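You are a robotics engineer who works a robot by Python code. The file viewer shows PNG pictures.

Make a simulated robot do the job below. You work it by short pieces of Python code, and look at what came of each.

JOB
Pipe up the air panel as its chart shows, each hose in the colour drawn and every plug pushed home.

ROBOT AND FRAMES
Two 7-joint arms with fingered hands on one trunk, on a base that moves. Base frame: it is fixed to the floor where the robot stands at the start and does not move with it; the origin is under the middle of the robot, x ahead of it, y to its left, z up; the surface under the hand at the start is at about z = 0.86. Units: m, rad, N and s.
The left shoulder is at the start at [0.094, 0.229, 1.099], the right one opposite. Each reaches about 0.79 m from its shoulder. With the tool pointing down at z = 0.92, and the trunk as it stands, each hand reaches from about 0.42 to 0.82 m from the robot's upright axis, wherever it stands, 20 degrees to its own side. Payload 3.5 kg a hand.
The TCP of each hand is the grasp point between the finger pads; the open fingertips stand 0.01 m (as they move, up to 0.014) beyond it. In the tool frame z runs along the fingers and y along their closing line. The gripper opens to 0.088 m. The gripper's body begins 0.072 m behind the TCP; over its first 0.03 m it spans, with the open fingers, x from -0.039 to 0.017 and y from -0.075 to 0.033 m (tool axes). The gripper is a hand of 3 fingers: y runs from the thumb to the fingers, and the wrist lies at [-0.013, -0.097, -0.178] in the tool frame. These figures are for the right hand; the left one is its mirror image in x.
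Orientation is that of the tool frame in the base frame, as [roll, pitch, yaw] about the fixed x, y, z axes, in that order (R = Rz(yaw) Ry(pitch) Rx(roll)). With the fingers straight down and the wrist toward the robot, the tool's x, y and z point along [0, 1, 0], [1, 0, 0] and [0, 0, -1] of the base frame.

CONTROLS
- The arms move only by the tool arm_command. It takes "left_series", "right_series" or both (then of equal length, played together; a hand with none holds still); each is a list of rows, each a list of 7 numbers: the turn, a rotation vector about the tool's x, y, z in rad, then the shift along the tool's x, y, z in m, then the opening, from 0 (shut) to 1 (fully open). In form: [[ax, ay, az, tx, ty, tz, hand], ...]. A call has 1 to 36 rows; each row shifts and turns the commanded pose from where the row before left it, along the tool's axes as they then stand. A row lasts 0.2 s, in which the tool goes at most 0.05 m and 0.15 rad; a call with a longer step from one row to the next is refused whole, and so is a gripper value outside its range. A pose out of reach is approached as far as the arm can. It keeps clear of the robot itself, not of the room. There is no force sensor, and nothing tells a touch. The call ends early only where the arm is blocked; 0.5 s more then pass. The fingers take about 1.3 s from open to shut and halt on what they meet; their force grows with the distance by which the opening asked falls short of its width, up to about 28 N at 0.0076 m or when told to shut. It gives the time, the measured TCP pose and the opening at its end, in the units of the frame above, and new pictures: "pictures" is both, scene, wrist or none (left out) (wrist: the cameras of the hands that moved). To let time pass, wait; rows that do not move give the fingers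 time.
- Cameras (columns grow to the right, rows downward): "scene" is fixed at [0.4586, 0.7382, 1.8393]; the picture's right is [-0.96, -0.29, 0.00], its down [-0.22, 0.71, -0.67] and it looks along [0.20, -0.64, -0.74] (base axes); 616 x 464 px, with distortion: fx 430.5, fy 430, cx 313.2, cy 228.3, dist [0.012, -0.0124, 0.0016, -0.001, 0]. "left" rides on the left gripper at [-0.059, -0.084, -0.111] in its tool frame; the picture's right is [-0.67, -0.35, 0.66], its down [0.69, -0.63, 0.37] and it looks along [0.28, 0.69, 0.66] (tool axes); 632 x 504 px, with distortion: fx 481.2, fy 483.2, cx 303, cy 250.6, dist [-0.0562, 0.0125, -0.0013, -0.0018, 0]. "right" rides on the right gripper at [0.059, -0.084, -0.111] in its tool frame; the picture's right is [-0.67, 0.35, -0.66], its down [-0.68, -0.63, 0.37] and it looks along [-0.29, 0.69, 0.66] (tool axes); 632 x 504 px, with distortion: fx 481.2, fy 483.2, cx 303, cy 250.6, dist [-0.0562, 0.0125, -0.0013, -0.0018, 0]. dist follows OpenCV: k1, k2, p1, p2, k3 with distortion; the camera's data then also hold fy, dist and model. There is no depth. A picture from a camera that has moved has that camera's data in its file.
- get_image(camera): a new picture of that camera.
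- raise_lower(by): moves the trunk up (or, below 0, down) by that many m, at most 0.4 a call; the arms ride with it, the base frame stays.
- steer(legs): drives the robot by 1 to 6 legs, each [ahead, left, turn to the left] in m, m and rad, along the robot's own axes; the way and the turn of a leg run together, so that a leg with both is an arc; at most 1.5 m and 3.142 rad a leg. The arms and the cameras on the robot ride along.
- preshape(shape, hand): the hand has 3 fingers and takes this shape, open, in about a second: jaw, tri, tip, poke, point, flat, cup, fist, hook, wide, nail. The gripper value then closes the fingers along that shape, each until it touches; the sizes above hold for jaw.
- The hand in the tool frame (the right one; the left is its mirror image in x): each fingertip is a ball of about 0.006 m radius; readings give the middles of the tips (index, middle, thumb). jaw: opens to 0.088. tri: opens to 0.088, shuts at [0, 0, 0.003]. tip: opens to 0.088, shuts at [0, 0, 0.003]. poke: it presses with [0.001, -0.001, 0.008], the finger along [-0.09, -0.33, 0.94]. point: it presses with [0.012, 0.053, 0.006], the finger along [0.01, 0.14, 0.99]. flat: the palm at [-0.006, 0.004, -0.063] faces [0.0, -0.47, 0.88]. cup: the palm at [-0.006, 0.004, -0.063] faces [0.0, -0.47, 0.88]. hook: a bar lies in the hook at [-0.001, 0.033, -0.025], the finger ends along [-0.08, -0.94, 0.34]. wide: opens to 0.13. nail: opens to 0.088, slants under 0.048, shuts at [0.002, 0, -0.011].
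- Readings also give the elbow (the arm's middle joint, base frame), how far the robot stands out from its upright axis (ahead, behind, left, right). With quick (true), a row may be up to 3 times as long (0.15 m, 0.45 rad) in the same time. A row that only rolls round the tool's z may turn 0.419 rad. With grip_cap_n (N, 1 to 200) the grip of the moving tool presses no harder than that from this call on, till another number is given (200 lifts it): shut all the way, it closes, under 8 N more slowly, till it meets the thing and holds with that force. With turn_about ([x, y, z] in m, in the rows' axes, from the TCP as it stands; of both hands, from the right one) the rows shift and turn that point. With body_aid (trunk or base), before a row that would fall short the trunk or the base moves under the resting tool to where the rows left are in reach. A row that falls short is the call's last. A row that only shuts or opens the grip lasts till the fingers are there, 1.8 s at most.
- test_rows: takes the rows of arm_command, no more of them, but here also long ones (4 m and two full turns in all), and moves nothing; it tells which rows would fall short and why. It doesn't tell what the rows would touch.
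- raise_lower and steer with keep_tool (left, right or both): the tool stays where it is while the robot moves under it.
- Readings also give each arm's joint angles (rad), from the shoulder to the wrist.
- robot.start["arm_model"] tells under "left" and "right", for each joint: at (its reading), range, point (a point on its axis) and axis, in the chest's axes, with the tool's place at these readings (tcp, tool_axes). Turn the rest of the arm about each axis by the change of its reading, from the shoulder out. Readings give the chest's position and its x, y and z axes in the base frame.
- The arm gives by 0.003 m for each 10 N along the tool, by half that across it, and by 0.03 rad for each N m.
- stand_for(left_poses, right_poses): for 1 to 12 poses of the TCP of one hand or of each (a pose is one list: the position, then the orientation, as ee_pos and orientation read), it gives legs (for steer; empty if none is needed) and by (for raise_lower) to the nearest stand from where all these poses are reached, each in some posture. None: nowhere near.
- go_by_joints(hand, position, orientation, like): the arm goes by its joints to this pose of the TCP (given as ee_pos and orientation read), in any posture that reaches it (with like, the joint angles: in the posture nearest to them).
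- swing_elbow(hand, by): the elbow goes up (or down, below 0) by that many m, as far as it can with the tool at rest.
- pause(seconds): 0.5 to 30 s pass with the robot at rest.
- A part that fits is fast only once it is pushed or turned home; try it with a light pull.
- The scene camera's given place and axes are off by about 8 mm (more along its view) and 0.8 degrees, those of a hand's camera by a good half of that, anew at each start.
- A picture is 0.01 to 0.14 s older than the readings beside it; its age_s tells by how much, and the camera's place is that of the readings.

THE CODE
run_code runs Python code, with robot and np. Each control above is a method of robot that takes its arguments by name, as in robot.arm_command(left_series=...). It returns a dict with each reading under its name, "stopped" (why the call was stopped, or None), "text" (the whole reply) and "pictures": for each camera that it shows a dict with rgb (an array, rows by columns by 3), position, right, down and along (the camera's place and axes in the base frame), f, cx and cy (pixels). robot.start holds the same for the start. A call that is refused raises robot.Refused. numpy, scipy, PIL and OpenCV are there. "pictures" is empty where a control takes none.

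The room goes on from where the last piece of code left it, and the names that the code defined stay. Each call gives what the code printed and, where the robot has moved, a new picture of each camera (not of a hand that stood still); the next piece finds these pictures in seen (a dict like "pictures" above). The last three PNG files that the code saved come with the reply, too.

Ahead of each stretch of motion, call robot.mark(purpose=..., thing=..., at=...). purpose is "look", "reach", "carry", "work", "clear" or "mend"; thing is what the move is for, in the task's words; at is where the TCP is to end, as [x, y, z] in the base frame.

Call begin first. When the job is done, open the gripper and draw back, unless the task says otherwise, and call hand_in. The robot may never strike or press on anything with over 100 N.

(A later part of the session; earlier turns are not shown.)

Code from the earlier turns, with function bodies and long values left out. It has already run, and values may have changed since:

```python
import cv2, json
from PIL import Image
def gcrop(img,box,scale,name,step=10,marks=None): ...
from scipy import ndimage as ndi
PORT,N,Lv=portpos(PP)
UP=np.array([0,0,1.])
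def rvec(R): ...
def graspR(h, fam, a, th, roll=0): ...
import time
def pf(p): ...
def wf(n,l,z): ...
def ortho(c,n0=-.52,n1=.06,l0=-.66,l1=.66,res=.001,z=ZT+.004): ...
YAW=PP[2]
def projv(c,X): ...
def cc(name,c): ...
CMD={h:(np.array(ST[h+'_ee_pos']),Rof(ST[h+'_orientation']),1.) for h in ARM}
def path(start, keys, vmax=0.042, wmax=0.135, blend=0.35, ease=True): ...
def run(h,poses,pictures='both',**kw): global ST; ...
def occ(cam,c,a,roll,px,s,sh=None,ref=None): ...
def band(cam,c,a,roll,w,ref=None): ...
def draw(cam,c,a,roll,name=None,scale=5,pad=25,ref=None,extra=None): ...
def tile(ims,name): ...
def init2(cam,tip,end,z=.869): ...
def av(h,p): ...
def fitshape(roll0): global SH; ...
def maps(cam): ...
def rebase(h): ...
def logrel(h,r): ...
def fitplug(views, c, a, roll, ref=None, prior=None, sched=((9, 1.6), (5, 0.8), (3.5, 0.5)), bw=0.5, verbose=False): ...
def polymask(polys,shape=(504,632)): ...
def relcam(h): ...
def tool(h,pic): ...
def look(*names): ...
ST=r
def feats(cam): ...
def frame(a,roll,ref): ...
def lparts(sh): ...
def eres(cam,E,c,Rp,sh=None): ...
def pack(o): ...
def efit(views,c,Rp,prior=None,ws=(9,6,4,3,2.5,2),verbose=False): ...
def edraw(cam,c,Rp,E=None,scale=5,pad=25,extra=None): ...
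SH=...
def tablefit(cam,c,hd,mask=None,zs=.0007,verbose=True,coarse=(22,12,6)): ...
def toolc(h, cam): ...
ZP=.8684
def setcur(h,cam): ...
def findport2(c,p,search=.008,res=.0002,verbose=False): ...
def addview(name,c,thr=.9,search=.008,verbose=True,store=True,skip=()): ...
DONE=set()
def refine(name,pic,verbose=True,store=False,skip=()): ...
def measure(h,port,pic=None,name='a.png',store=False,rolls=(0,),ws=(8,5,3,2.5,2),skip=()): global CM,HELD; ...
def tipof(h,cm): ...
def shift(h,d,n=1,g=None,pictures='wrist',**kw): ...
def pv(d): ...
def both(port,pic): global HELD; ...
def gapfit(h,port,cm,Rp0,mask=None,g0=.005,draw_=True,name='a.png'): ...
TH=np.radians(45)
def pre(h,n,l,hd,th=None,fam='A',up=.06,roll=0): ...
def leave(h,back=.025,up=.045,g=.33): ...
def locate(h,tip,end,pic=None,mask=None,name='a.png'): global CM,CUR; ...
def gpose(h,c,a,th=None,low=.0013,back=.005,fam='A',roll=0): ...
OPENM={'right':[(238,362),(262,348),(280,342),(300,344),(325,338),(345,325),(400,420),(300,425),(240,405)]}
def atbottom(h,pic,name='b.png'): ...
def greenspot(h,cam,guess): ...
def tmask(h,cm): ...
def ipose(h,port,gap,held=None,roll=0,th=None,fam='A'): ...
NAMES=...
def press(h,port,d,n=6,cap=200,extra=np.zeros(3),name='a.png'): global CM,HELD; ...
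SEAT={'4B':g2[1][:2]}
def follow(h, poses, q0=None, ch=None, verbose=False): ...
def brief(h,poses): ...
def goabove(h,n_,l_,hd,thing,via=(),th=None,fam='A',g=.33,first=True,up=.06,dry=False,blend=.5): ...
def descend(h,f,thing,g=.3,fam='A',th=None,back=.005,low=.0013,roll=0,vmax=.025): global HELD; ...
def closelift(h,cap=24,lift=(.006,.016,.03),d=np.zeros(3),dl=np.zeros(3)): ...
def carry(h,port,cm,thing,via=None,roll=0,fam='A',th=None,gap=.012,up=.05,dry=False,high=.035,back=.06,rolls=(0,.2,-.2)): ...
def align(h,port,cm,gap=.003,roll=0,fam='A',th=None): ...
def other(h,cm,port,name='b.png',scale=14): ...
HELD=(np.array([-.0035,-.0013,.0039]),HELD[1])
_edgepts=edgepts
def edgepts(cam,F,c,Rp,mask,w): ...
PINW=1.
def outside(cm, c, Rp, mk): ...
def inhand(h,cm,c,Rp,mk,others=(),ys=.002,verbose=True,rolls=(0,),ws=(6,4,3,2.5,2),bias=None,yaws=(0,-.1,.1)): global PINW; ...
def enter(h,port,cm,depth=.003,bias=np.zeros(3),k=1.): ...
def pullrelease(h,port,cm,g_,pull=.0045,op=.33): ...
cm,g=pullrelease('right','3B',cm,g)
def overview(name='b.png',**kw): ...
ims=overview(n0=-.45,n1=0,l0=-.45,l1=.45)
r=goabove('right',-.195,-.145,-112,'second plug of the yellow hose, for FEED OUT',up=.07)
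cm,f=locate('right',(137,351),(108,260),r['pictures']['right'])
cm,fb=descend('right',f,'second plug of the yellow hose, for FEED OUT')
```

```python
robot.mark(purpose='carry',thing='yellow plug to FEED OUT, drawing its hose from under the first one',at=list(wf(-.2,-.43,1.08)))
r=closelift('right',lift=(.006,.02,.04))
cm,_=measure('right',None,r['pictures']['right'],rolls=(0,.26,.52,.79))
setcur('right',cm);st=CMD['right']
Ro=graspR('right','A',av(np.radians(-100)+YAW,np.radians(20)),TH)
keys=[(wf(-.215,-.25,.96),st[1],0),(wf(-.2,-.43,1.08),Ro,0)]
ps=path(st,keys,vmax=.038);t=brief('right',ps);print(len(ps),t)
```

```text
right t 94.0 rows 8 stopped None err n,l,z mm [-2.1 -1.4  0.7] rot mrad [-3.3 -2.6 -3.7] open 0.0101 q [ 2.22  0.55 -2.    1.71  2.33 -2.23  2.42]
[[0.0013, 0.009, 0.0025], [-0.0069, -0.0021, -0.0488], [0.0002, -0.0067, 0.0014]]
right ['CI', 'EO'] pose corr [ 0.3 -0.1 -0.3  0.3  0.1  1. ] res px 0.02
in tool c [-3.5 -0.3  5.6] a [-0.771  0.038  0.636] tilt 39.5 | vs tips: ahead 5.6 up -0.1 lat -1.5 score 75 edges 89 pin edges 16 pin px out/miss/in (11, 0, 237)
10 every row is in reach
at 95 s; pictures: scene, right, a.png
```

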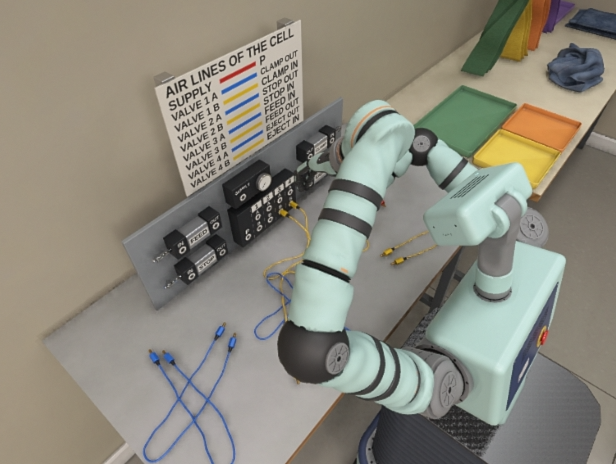

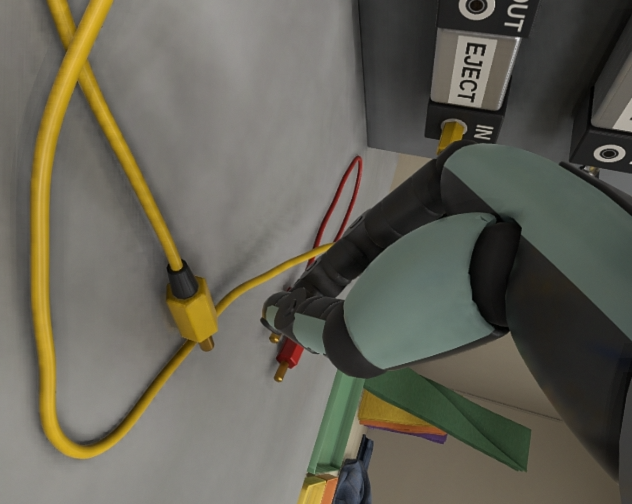

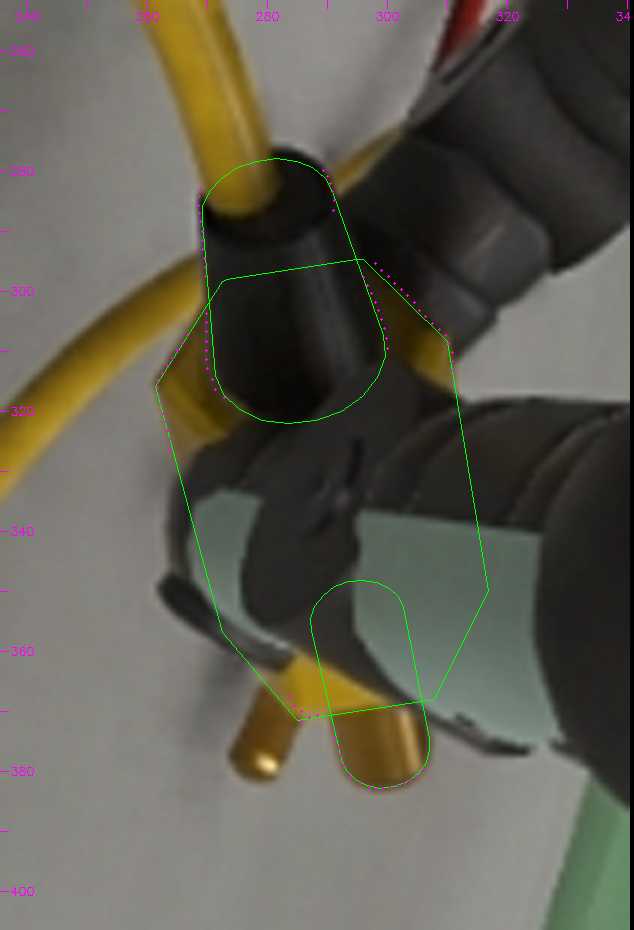

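```python
robot.mark(purpose='mend',thing='yellow plug that slipped from the fingers',at=list(wf(-.2,-.15,.868)))
pic=look('right')['right'];cm,f=locate('right',(207,347),(177,265),pic)
def descend(h,f,thing,g=.3,fam='A',th=None,back=.005,low=.0026,roll=0,vmax=.025,purpose='reach',openfirst=False):
    global HELD
    setcur(h,CM);pg,Rg=gpose(h,f[0],f[1][:,0],th,low,back,fam,roll)
    robot.mark(purpose=purpose,thing=thing,at=list(pg))
    st=CMD[h];ps=path(st,[(pg+.025*UP,Rg,g),(pg,Rg,g)],vmax=vmax,wmax=.1,blend=.4)
    if openfirst: ps=[(st[0],st[1],g)]+[(a,b,g) for a,b,_ in ps]
    r=run(h,ps,pictures='wrist');logrel(h,r);print(r[h+'_fingertips'],r[h+'_ee_pos'])
    cm,fb=atbottom(h,r['pictures'][h]);p,R=toolc(h,cm);HELD=(R.T@(fb[0]-p),R.T@fb[1]);return cm,fb
cm,fb=descend('right',f,'yellow plug that slipped, gripped anew',purpose='mend',openfirst=True)
```

```text
right ['CI', 'EO'] pose corr [ 0.2 -0.1 -0.3  0.3  0.1  0.7] res px 0.02
plug n,l,z [-0.2019 -0.156   0.8686] heading -108.9 pitch 0.3 edges 166 rms 0.22
right t 97.5 rows 5 stopped None err n,l,z mm [-1.5  0.1  0.5] rot mrad [1.  1.4 6.6] open 0.0238 q [ 2.11  0.54 -1.99  1.77  2.15 -2.2   2.44]
[[0.0007, 0.0192, 0.0042], [-0.0079, -0.0032, -0.0385], [-0.0007, -0.0205, 0.0023]] [0.5985, -0.1248, 0.8688]
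edges [103] rms [0.31]
plug vs tips: ahead 5.9 left 1.1 up 1.4 yaw 2.4 plug z 0.8681455082959485
at 97 s; pictures: scene, right, a.png, b.png
```

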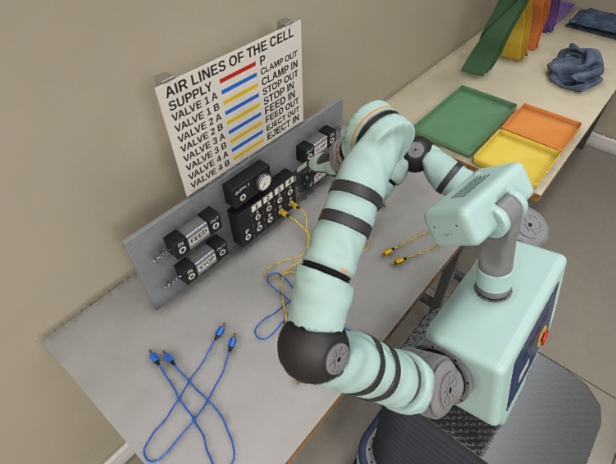

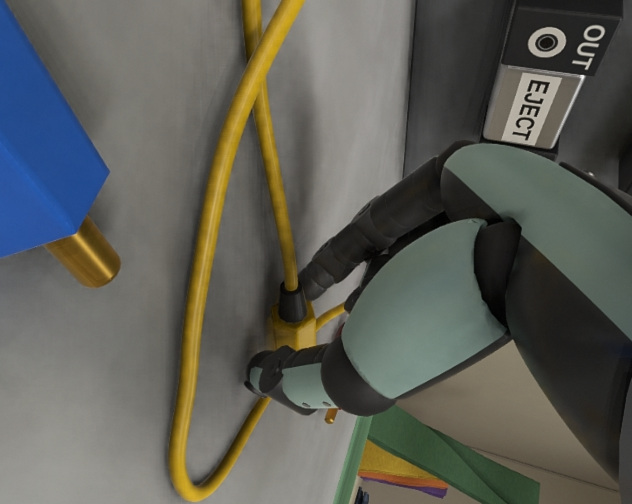

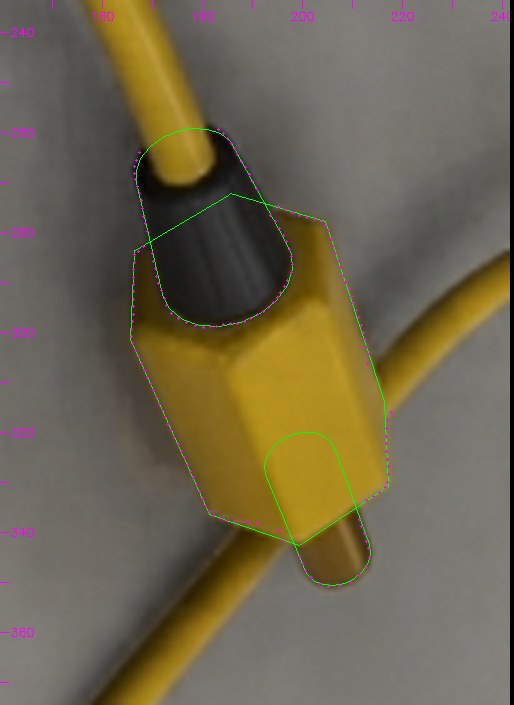

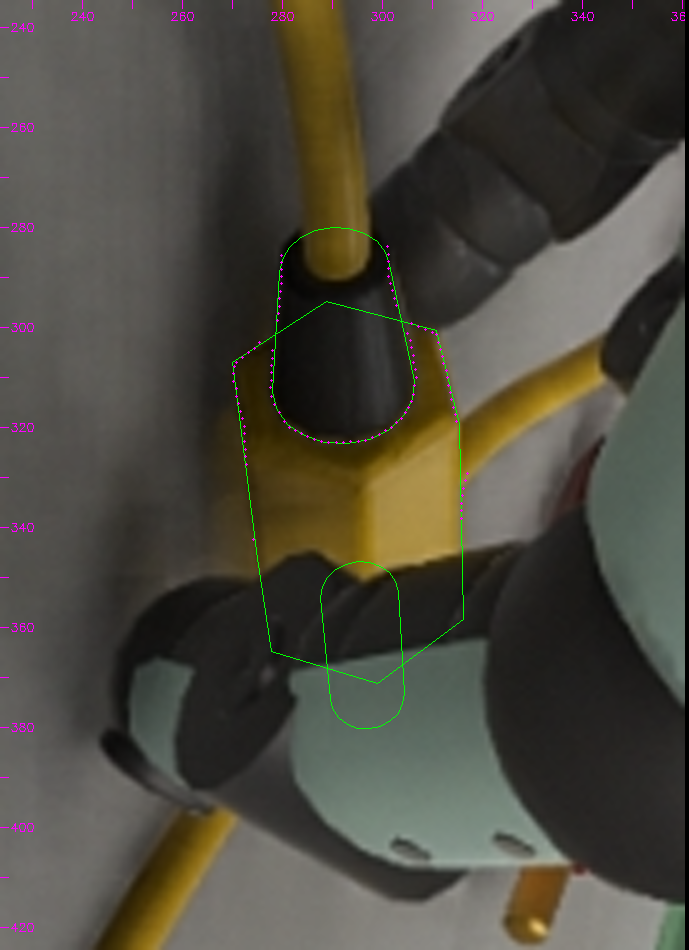

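```python
def closelift(h,cap=13,lift=(.004,.011,.02,.03),d=np.zeros(3),dl=np.zeros(3),hold=4):
    p,R,g=CMD[h];p=p+d
    r=run(h,[(p,R,.17)]+[(p,R,0.)]*hold+[(p+z*UP+dl*z/lift[-1],R,0.) for z in lift],pictures='wrist',grip_cap_n=cap);logrel(h,r);print(r[h+'_fingertips']);return r
r=closelift('right')
cm,i1=measure('right',None,r['pictures']['right'],rolls=(0,.26,.52,.79),name=None)
time.sleep(.5);cm,i2=measure('right',None,name=None);tile([i1,i2],'a.png')
```

```text
right t 99.9 rows 9 stopped None err n,l,z mm [-1.7 -1.9 -0.7] rot mrad [1.6 2.4 5.2] open 0.0132 q [ 2.18  0.58 -1.98  1.8   2.2  -2.21  2.41]
[[0.0011, 0.0112, 0.0035], [-0.009, -0.0018, -0.0485], [0.0, -0.0123, 0.0012]]
right ['CI', 'EO'] pose corr [-0.9  0.4 -0.3 -1.4 -0.4  0.3] res px 0.05
in tool c [-3.3 -4.4  2.4] a [-0.746 -0.073  0.662] tilt 41.4 | vs tips: ahead 3.2 up 2.5 lat -3.8 score 18 edges 87 pin edges 16 pin px out/miss/in (55, 6, 130)
right ['CI', 'EO'] pose corr [-0.9  0.4 -0.3 -1.4 -0.4  0.3] res px 0.05
in tool c [-2.7 -4.2  2.5] a [-0.719 -0.027  0.695] tilt 44.0 | vs tips: ahead 2.6 up 2.2 lat -3.6 score 16 edges 71 pin edges 8 pin px out/miss/in (56, 7, 80)
at 100 s; pictures: scene, right, a.png
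```

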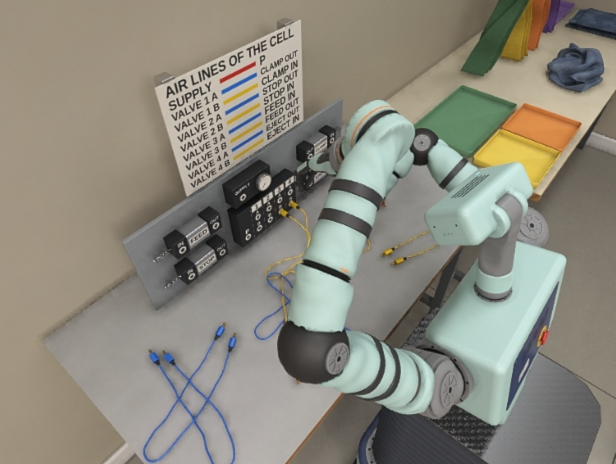

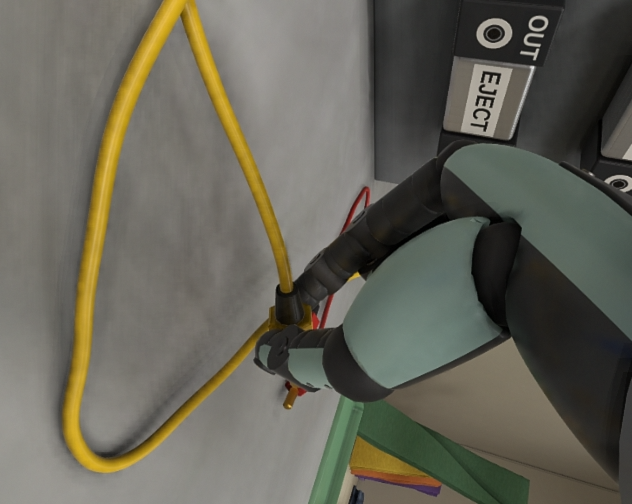

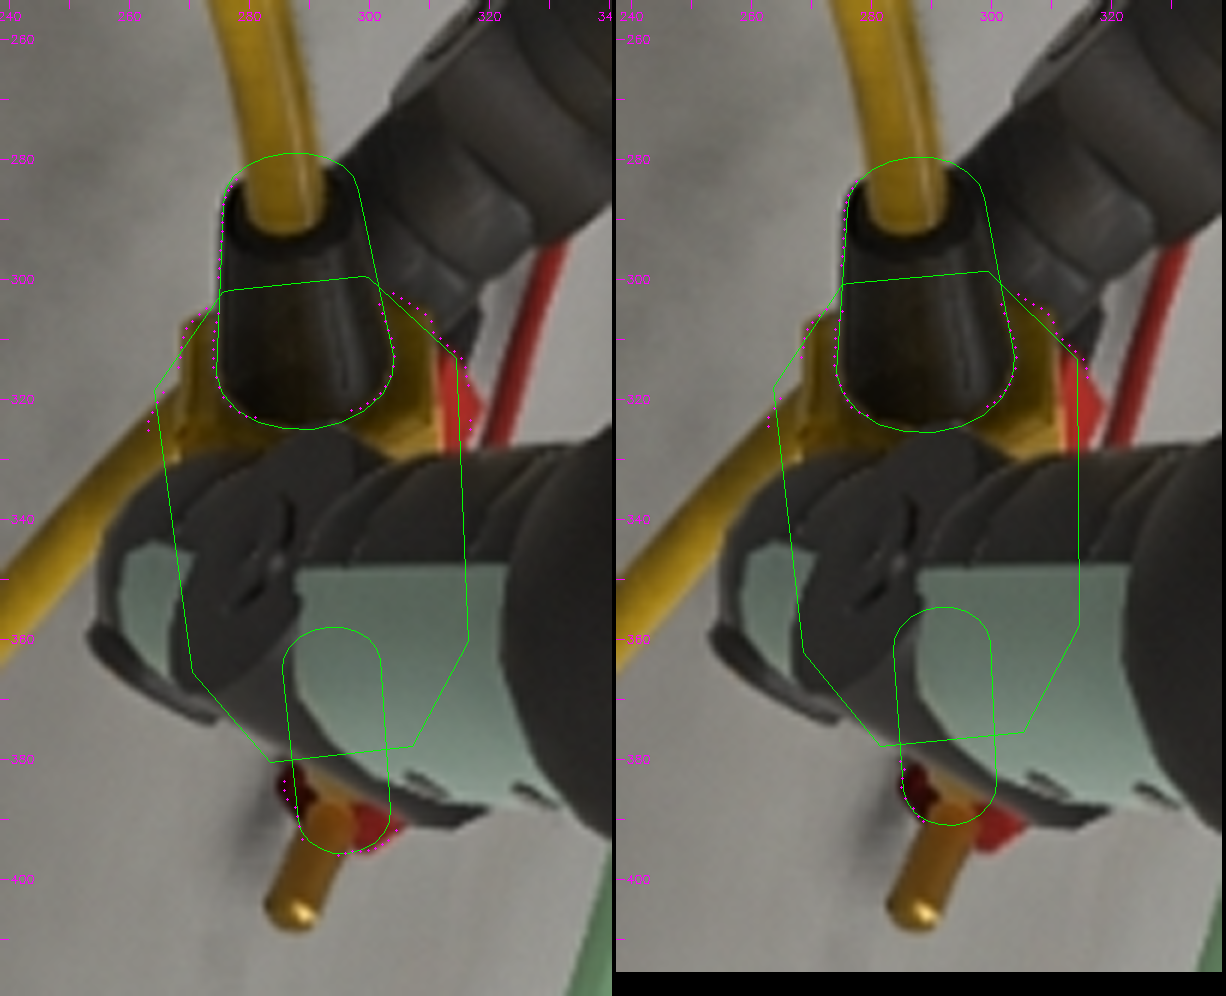

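```python
COLOR='yellow'
def feats(cam):
    f=cam['rgb'].astype('f');mx=f.max(2);R_,G_,B_=f[...,0],f[...,1],f[...,2];den=.5*mx+45
    ch=(mx-f.min(2))/den
    yel=ch*np.clip(((G_-B_)/(np.abs(R_-B_)+4)-.15)/.2,0,1)*(R_>B_)
    body={'yellow':yel,'blue':ch*np.clip((B_-R_)/6,0,1),'red':ch*np.clip((.45-(G_-B_)/(np.abs(R_-B_)+4))/.2,0,1)*(R_>B_)}[COLOR]
    return ndi.gaussian_filter(body,.5),ndi.gaussian_filter(np.sqrt(mx/255.),.5),ndi.gaussian_filter(yel,.5)
def edgepts(cam,F,c,Rp,mask,w):
    if COLOR=='yellow': o=_edgepts(cam,F,c,Rp,mask,w)
    else: o=[e for e in _edgepts(cam,F,c,Rp,mask,w) if e[0]!=1]+[e for e in _edgepts(cam,(F[2],F[1]),c,Rp,mask,w) if e[0]==1]
    return [(e[:6]+(e[6]*PINW,) if e[0]==1 else e) for e in o]
HELD=(np.array([-.0038,-.001,.0052]),HELD[1])
cm,_=measure('right',None,rolls=(0,.26,.52,.79))
setcur('right',cm);st=CMD['right']
keys=[(wf(-.215,-.25,.96),st[1],0),(wf(-.2,-.43,1.08),Ro,0)]
ps=path(st,keys,vmax=.035);t=brief('right',ps);print(len(ps),t)
robot.mark(purpose='carry',thing='yellow plug to FEED OUT, drawing its hose from under the first one',at=list(keys[-1][0]))
r=run('right',ps,pictures='wrist');logrel('right',r);print(r['right_fingertips'])
V=look('left');Image.fromarray(V['left']['rgb']).save('b.png')
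```

```text
right ['CI', 'EO'] pose corr [-0.9  0.4 -0.3 -1.4 -0.4  0.3] res px 0.05
in tool c [-5.1 -1.7  5.4] a [-0.754 -0.057  0.654] tilt 40.8 | vs tips: ahead 6.3 up 1.4 lat -1.2 score 13 edges 86 pin edges 8 pin px out/miss/in (78, 1, 82)
11 every row is in reach
right t 103.4 rows 11 stopped None err n,l,z mm [ 2.1 -1.   0.5] rot mrad [-1.2  3.4 -4.1] open 0.0137 q [ 2.3   1.52 -1.91  2.12  1.72 -2.38  1.52]
[[-0.0001, 0.0111, 0.003], [-0.0072, -0.0021, -0.0498], [0.0004, -0.0114, 0.0021]]
at 103 s; pictures: scene, right, a.png, b.png
```

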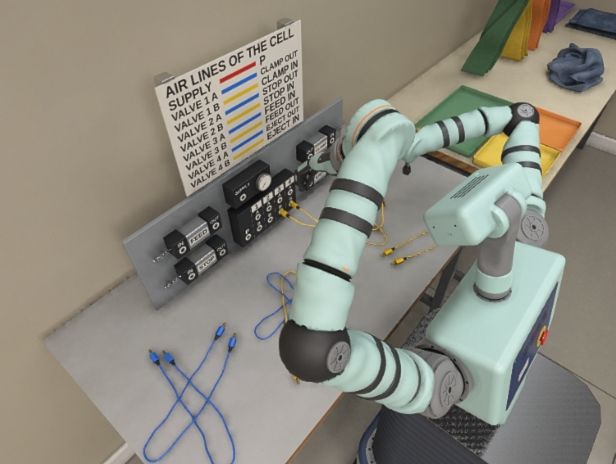

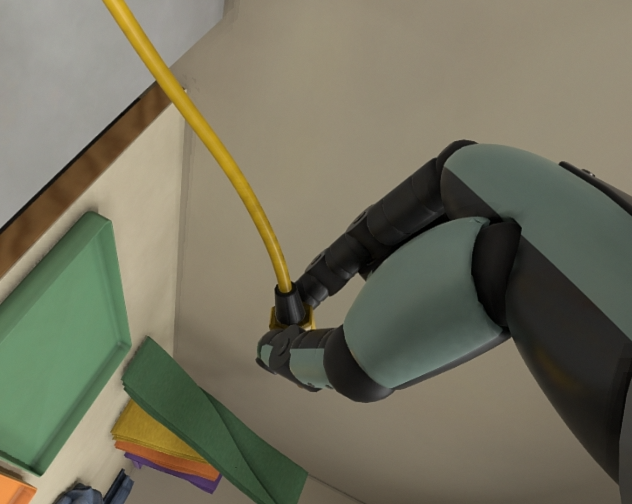

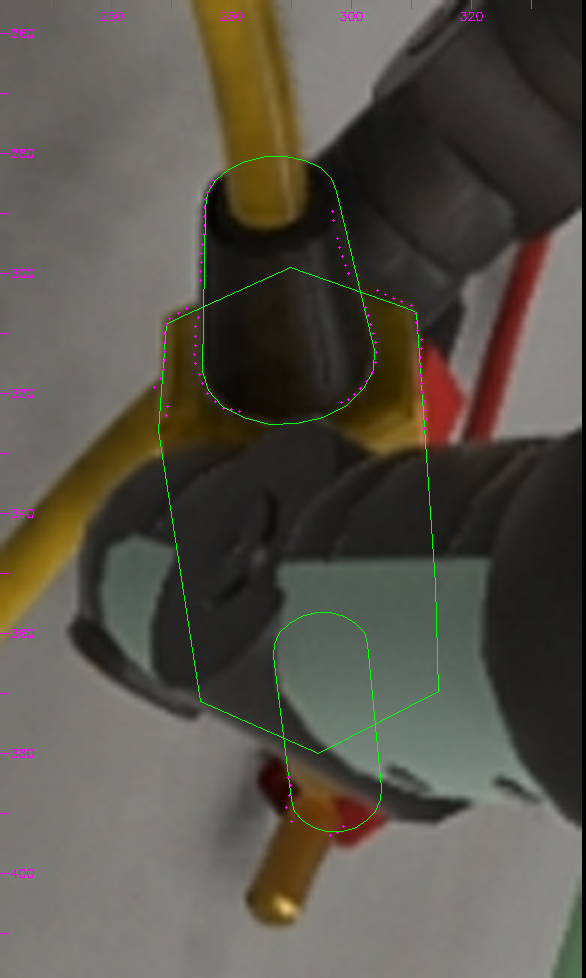

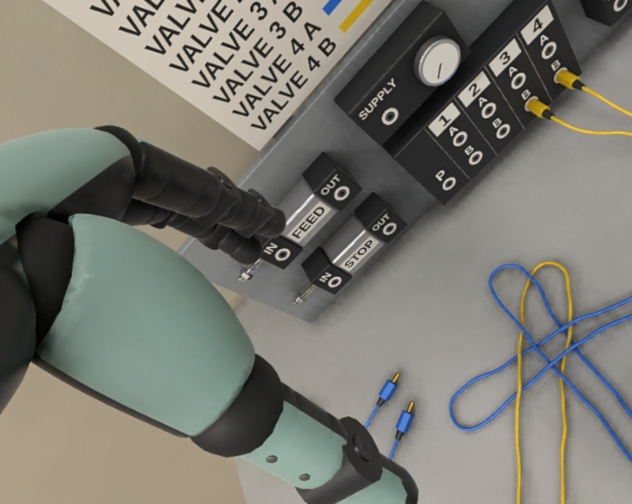

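```python
cm,_=measure('right',None,r['pictures']['right'],rolls=(0,.2,-.2),name='b.png')
RO=np.radians(22)
via=[(wf(-.2,-.12,1.08),graspR('right','A',av(np.radians(-45)+YAW,np.radians(12)),TH,np.radians(10)),0)]
cm=carry('right','FO',cm,'yellow plug to FEED OUT',via=via,roll=RO,high=.01,back=.07)
if cm: other('right',cm,'FO','c.png')
```

```text
right no ports
in tool c [-6.2  0.1  6.2] a [-0.784 -0.007  0.62 ] tilt 38.3 | vs tips: ahead 7.3 up 1.1 lat 0.3 score 35 edges 76 pin edges 0 pin px out/miss/in (0, 1, 0)
20 every row is in reach
right t 108.5 rows 20 stopped None err n,l,z mm [-1.7  1.7  0.3] rot mrad [-3.9  1.5 -2.8] open 0.011 q [ 2.    0.45 -1.41  1.16  1.63 -0.42 -0.26]
[[-0.0001, 0.0111, 0.003], [-0.0072, -0.0021, -0.0498], [0.0017, -0.0113, 0.0021]]
right ['FO', 'FI', 'SO', 'SI'] pose corr [ 0.7 -0.5  0.9 -2.5 -0.1  0.1] res px 0.1
in tool c [-6.   0.4  5.9] a [-0.863 -0.032  0.503] tilt 30.2 | vs tips: ahead 7.5 up 0.5 lat 0.5 score 78 edges 89 pin edges 10 pin px out/miss/in (0, 0, 58)
pin tip from port n,l,z mm [-13.51  -0.45   4.23] axis yaw,pitch deg [-4.1  7. ]
px per mm n,l,z [array([-0.35, -0.48]), array([-0.6 ,  0.62]), array([-0.51, -0.38])]
at 110 s; pictures: scene, right, b.png, a.png, c.png
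```

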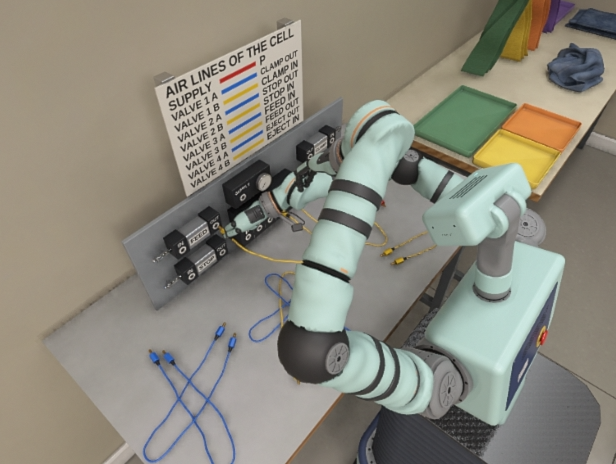

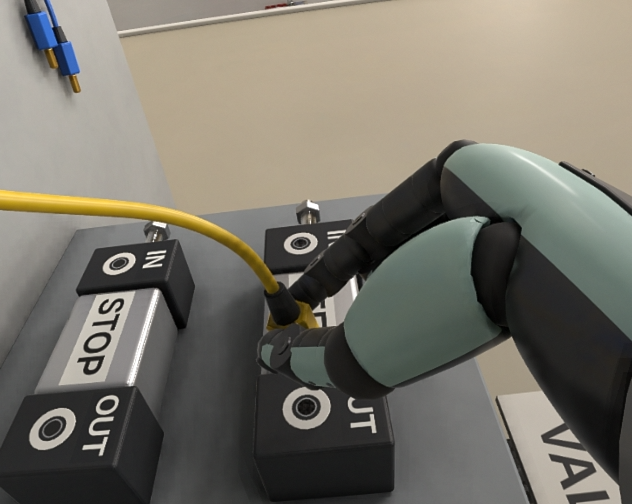

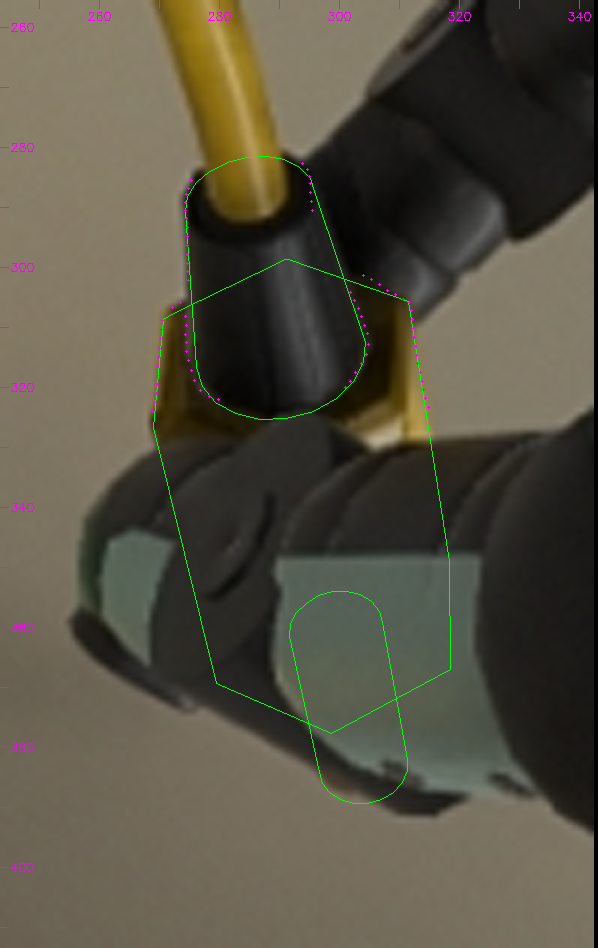

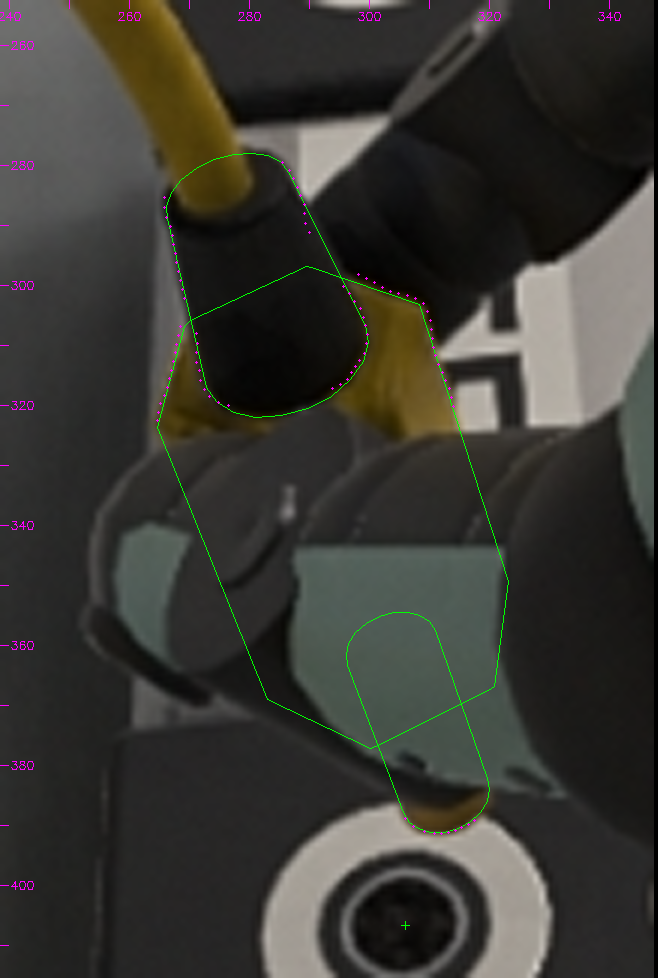

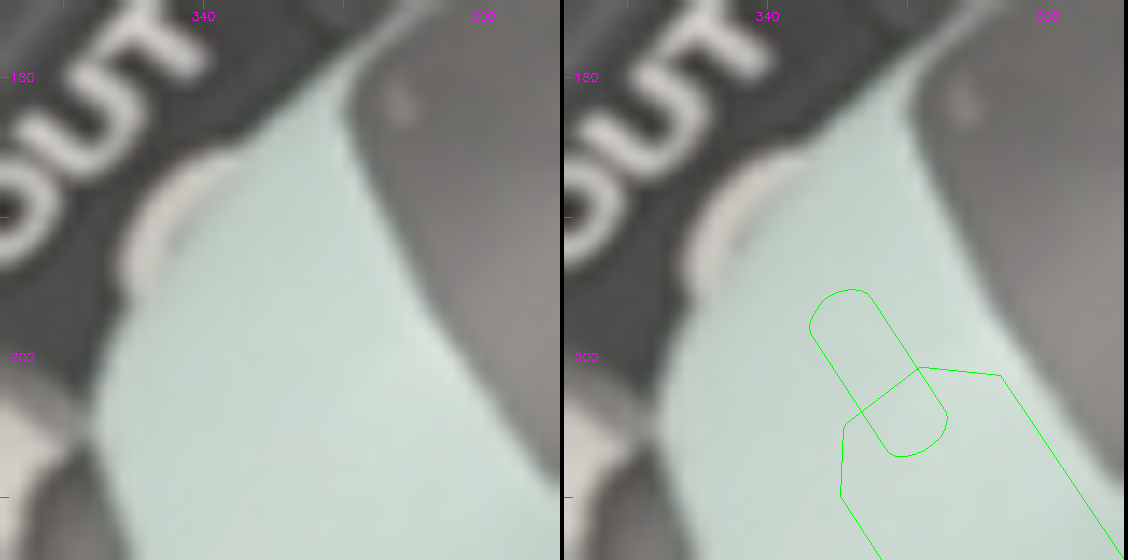

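```python
cm=align('right','FO',cm,gap=.003,roll=RO)
```

```text
right t 111.0 rows 3 stopped None err n,l,z mm [-0.2 -0.7 -1.1] rot mrad [ 7.1 -1.6  1. ] open 0.0093 q [ 1.92  0.37 -1.19  0.94  2.02 -0.67 -0.64]
right ['FO', 'FI', 'SO', 'SI'] pose corr [-0.2  0.6  0.7  0.2 -1.   0.4] res px 0.05
in tool c [-6.8  1.   5.8] a [-0.895  0.043  0.443] tilt 26.3 | vs tips: ahead 7.6 up 0.9 lat 0.8 score 46 edges 82 pin edges 0 pin px out/miss/in (17, 0, 16)
pin tip from port n,l,z mm [-2.84  1.44  1.7 ] axis yaw,pitch deg [2.3 5.3]
at 111 s; pictures: scene, right, a.png
```

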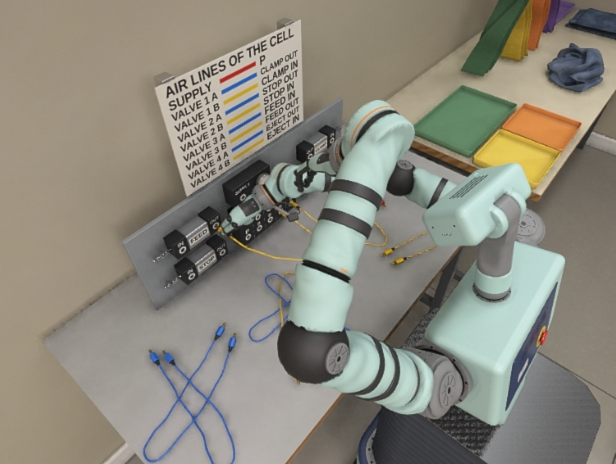

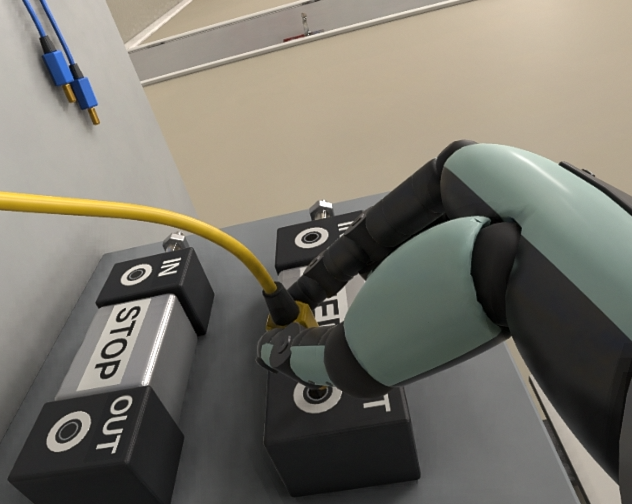

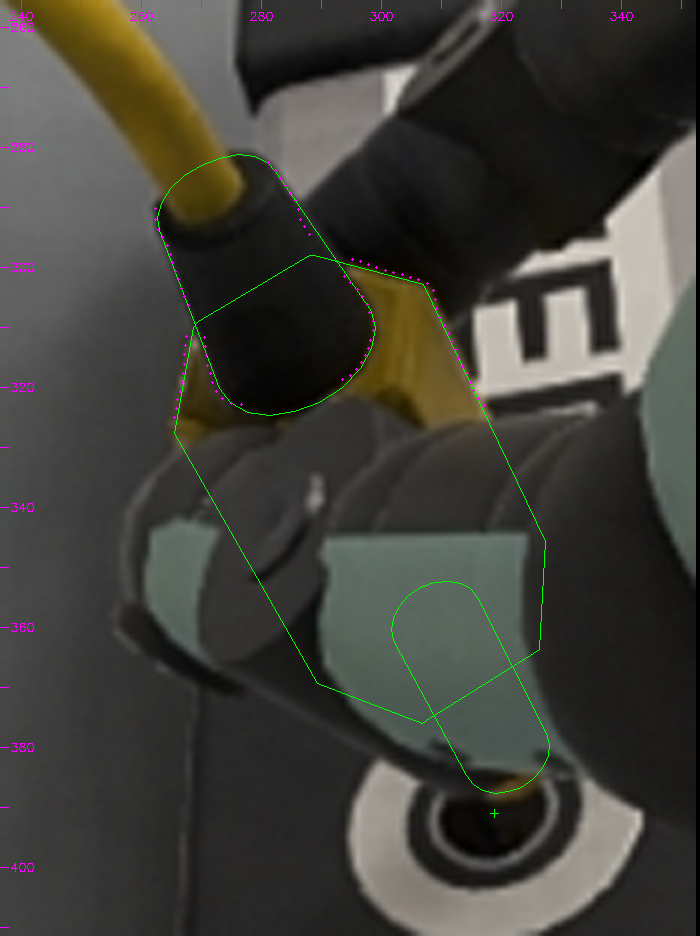

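```python
cm,_=measure('right','FO')
tip=tipof('right',cm);print(projv(cm,tip))
gcrop(cm['rgb'],(295,370,345,410),16,'b.png',step=5)
```

```text
right ['FO', 'FI', 'SO', 'SI'] pose corr [-0.1  0.7  0.6  0.2 -1.   0.3] res px 0.1
in tool c [-6.7  0.7  5.4] a [-0.901  0.054  0.431] tilt 25.5 | vs tips: ahead 7.4 up 1.1 lat 0.6 score 52 edges 84 pin edges 0 pin px out/miss/in (6, 0, 4)
pin tip from port n,l,z mm [-2.99  1.21  2.96] axis yaw,pitch deg [2.5 6.3]
[322.9529 382.1929]
at 111 s; pictures: a.png, b.png
```

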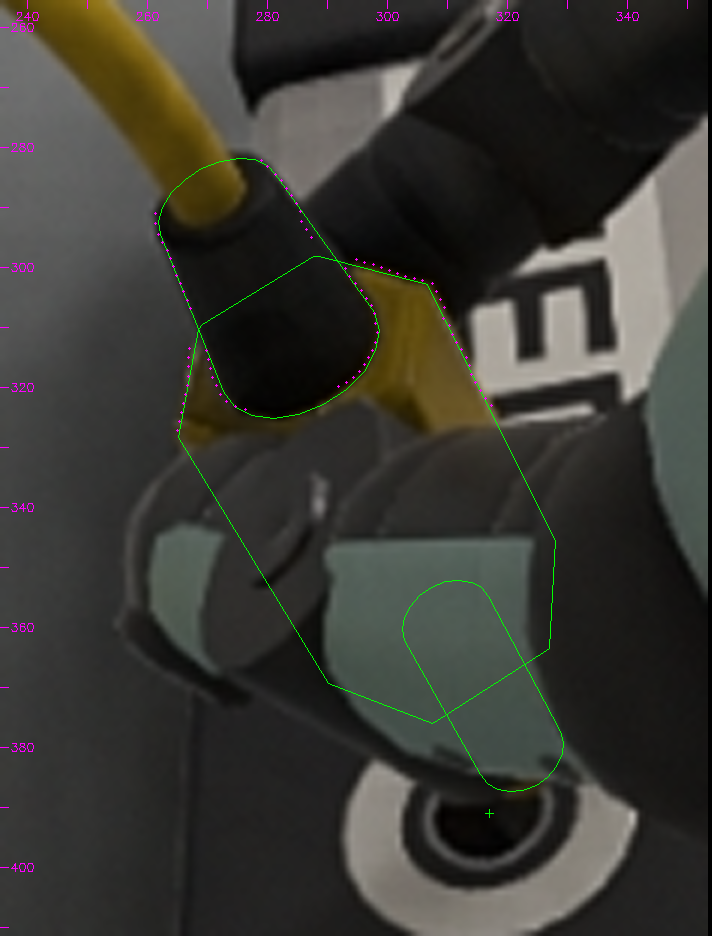

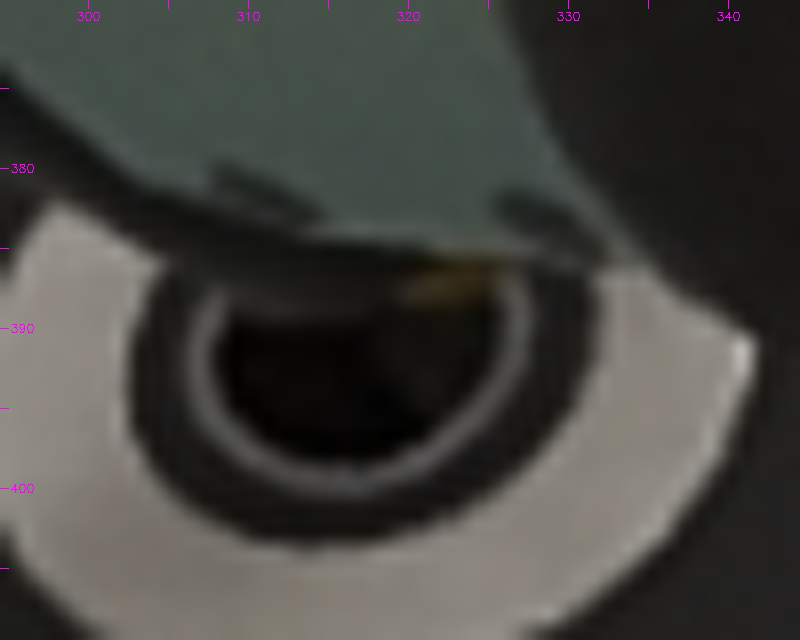

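```python
setcur('right',cm)
r=shift('right',-.0011*Lv-.003*UP,n=2,grip_cap_n=21)
cm,i1=measure('right','FO',r['pictures']['right'],name=None,rolls=(0,.25,-.25))
time.sleep(.3);cm,i2=measure('right','FO',name=None);tile([i1,i2],'a.png');print(ST['time'])
```

```text
right t 112.3 rows 2 stopped None err n,l,z mm [-1.5 -1.2  0.4] rot mrad [-0.9 -0.   0.3] open 0.0092 q [ 1.91  0.37 -1.2   0.96  2.   -0.66 -0.63]
[  0.5   9.8   3.6   0.1 -11.2   2. ]
right ['FO', 'FI', 'SO', 'SI'] pose corr [ 0.2 -0.6  1.6 -1.6 -0.2 -0.8] res px 0.08
in tool c [-6.3  0.6  5.5] a [-0.9    0.066  0.43 ] tilt 25.5 | vs tips: ahead 7.2 up 0.4 lat 1.3 score 50 edges 81 pin edges 0 pin px out/miss/in (4, 0, 1)
pin tip from port n,l,z mm [-3.71  0.08  0.1 ] axis yaw,pitch deg [3.1 6.6]
right ['FO', 'FI', 'SO', 'SI'] pose corr [ 0.2 -0.6  1.6 -1.6 -0.2 -0.8] res px 0.08
in tool c [-6.3  0.4  5.3] a [-0.901  0.065  0.429] tilt 25.4 | vs tips: ahead 7.1 up 0.6 lat 1.1 score 52 edges 82 pin edges 0 pin px out/miss/in (0, 0, 3)
pin tip from port n,l,z mm [-3.83 -0.14  0.19] axis yaw,pitch deg [3.  6.6]
112.3
at 112 s; pictures: scene, a.png
```

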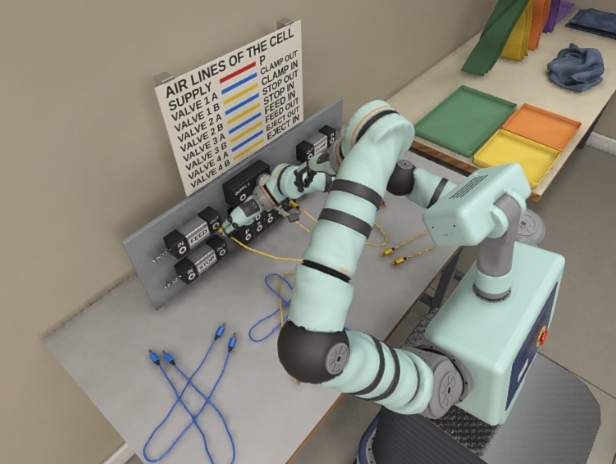

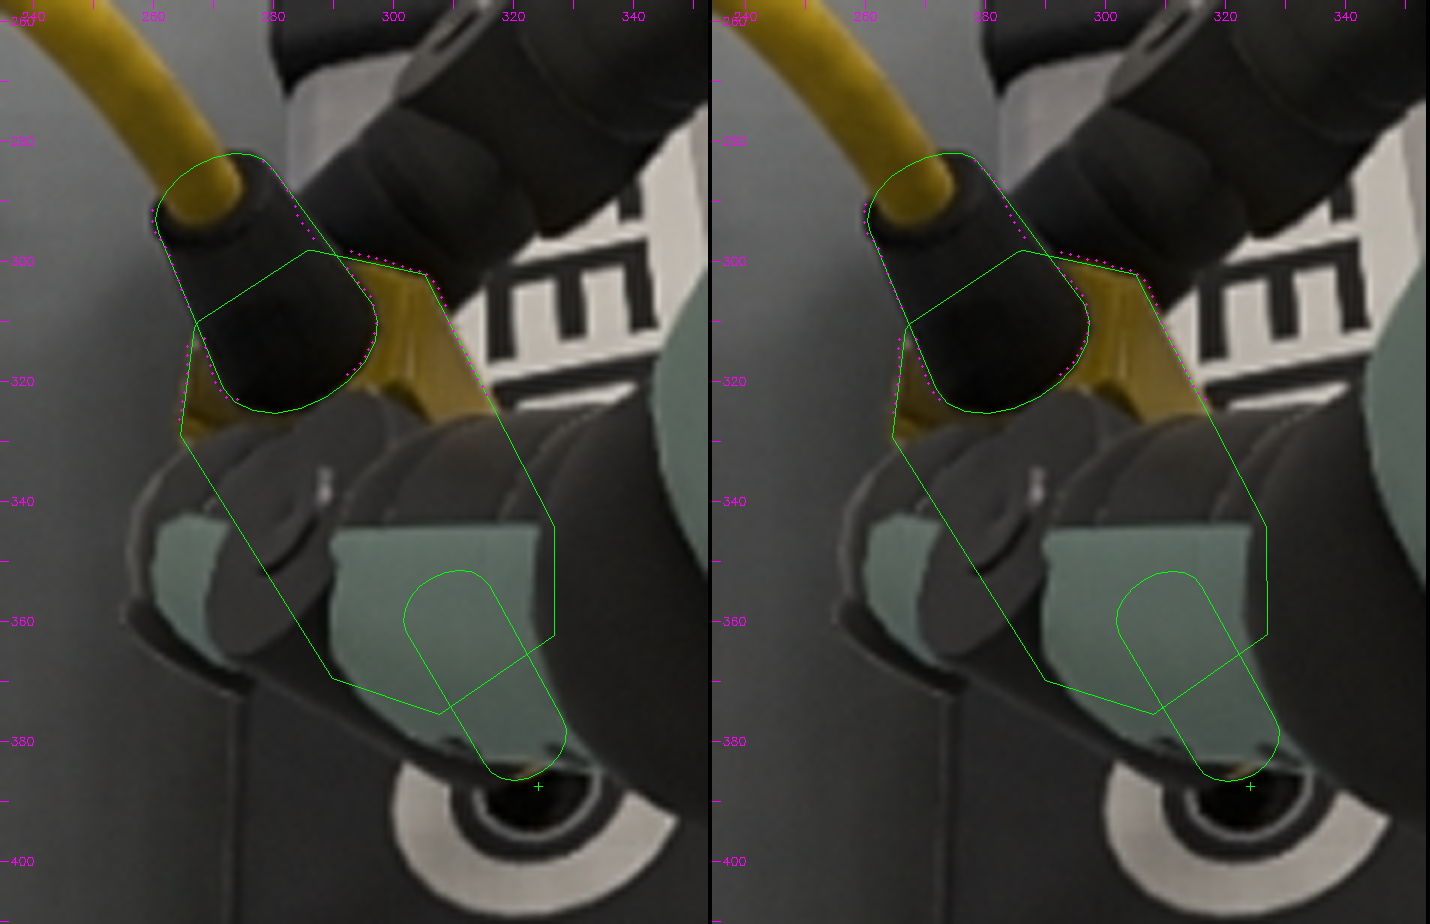

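```python
cm=enter('right','FO',cm,depth=.003)
```

```text
right t 113.2 rows 3 stopped None err n,l,z mm [-1.6 -1.   0.6] rot mrad [-0.3 -0.4 -0. ] open 0.0094 q [ 1.91  0.35 -1.17  0.9   2.03 -0.68 -0.68]
[  0.5   9.8   3.6   0.1 -11.2   2. ]
right ['FI', 'SO', 'SI'] pose corr [ 0.5 -0.3  1.9 -1.  -0.5  0.1] res px 0.16
in tool c [-6.1  0.3  5.5] a [-0.906  0.049  0.42 ] tilt 24.8 | vs tips: ahead 7.0 up 0.3 lat 1.0 score 49 edges 78 pin edges 0 pin px out/miss/in (0, 0, 1)
pin tip from port n,l,z mm [ 2.03 -0.23 -0.43] axis yaw,pitch deg [2.  6.8]
lag [ 0.9 -0.3  0.3]
at 113 s; pictures: scene, right, a.png
```

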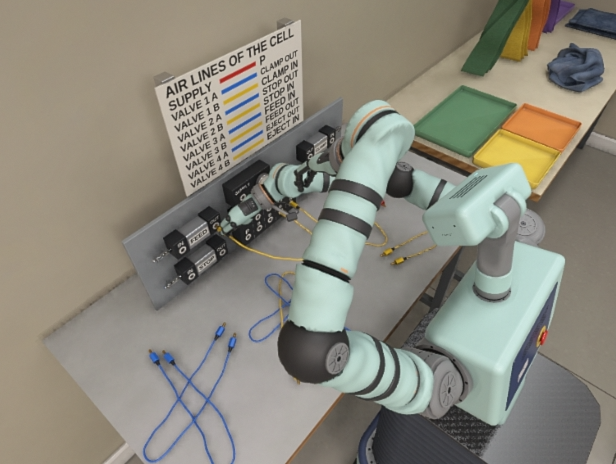

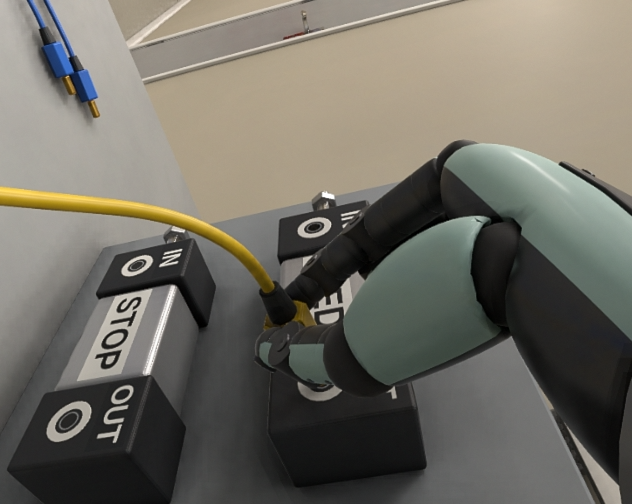

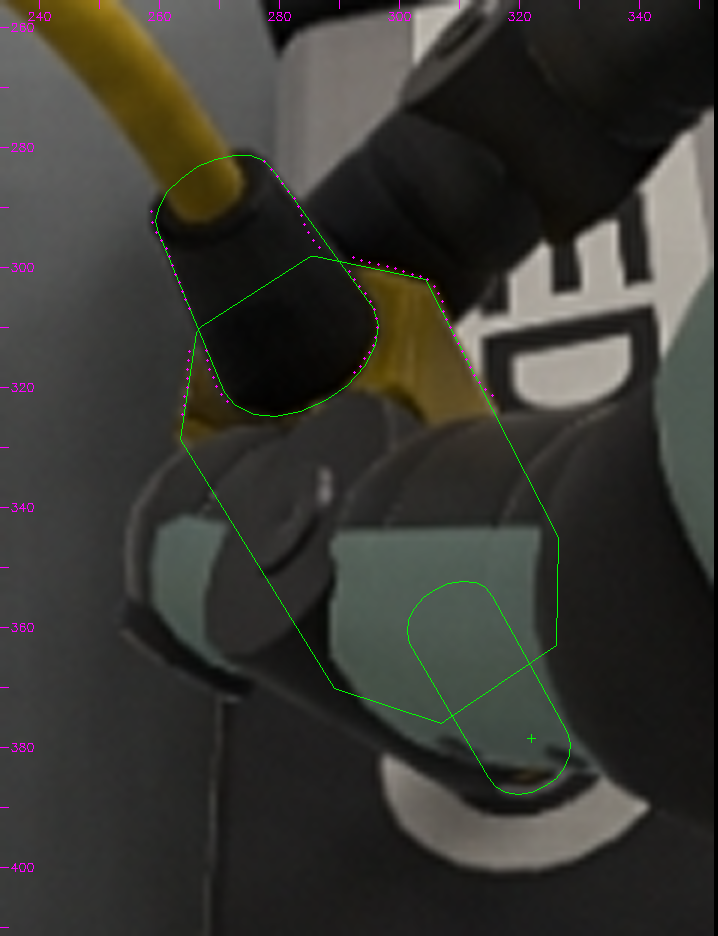

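```python
def seatprep(h,port,cm,th2=np.radians(47),depth=.0085,roll=0,fam='A'):
    global HELD
    setcur(h,cm);p,R,g=CMD[h];ct,Rt=HELD;at=Rt[:,0];s=(ct-[0,0,.003])@at;m=ct-s*at
    m0=p+R@m;m1=PORT[port]+N*(depth-SH[3]-SH[1]/2-s);R2=graspR(h,fam,N,th2,roll);w=rvec(R.T@R2);k=max(1,int(np.ceil(np.linalg.norm(w)/.09)))
    ps=[(m0+(m1-m0)*u-R@m,R,0) for u in (.4,.75,1)]
    for i in range(k): Rk=R@cv2.Rodrigues(w*(i+1)/k)[0];ps.append((m1-Rk@m,Rk,0))
    r=run(h,ps,pictures='wrist');logrel(h,r);print(np.array(r[h+'_fingertips'])[[0,2]].ravel()*1e3)
    a2=R2.T@N;v=np.cross(at,a2);Q=cv2.Rodrigues(v/np.linalg.norm(v)*np.arcsin(np.linalg.norm(v)))[0];HELD=(m+s*a2,Q@Rt)
    cm,im=measure(h,port,r['pictures'][h],rolls=(0,.25,-.25));print('lag',pv(CMD[h][0]-toolc(h,cm)[0]));return cm
cm=seatprep('right','FO',cm,roll=RO)
```

```text
right t 115.1 rows 7 stopped None err n,l,z mm [-0.  -0.3  0.7] rot mrad [-1.7 10.1  4.8] open 0.0083 q [ 2.05  0.43 -1.55  1.14  1.18 -0.29  0.13]
[ 0.5  9.8  3.6  2.2 -9.6  2.2]
right ['FO', 'FI', 'SO', 'SI'] pose corr [-0.3 -0.6  0.6 -0.5 -0.1  0.5] res px 0.14
in tool c [-2.9  1.   7.6] a [-0.66   0.08   0.747] tilt 48.3 | vs tips: ahead 6.4 up 0.1 lat 0.9 score 33 edges 75 pin edges 7 pin px out/miss/in (38, 0, 89)
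pin tip from port n,l,z mm [7.36 4.14 0.19] axis yaw,pitch deg [ 4.9 -0.2]
lag [-0.1 -0.5 -1.2]
at 115 s; pictures: scene, right, a.png
```

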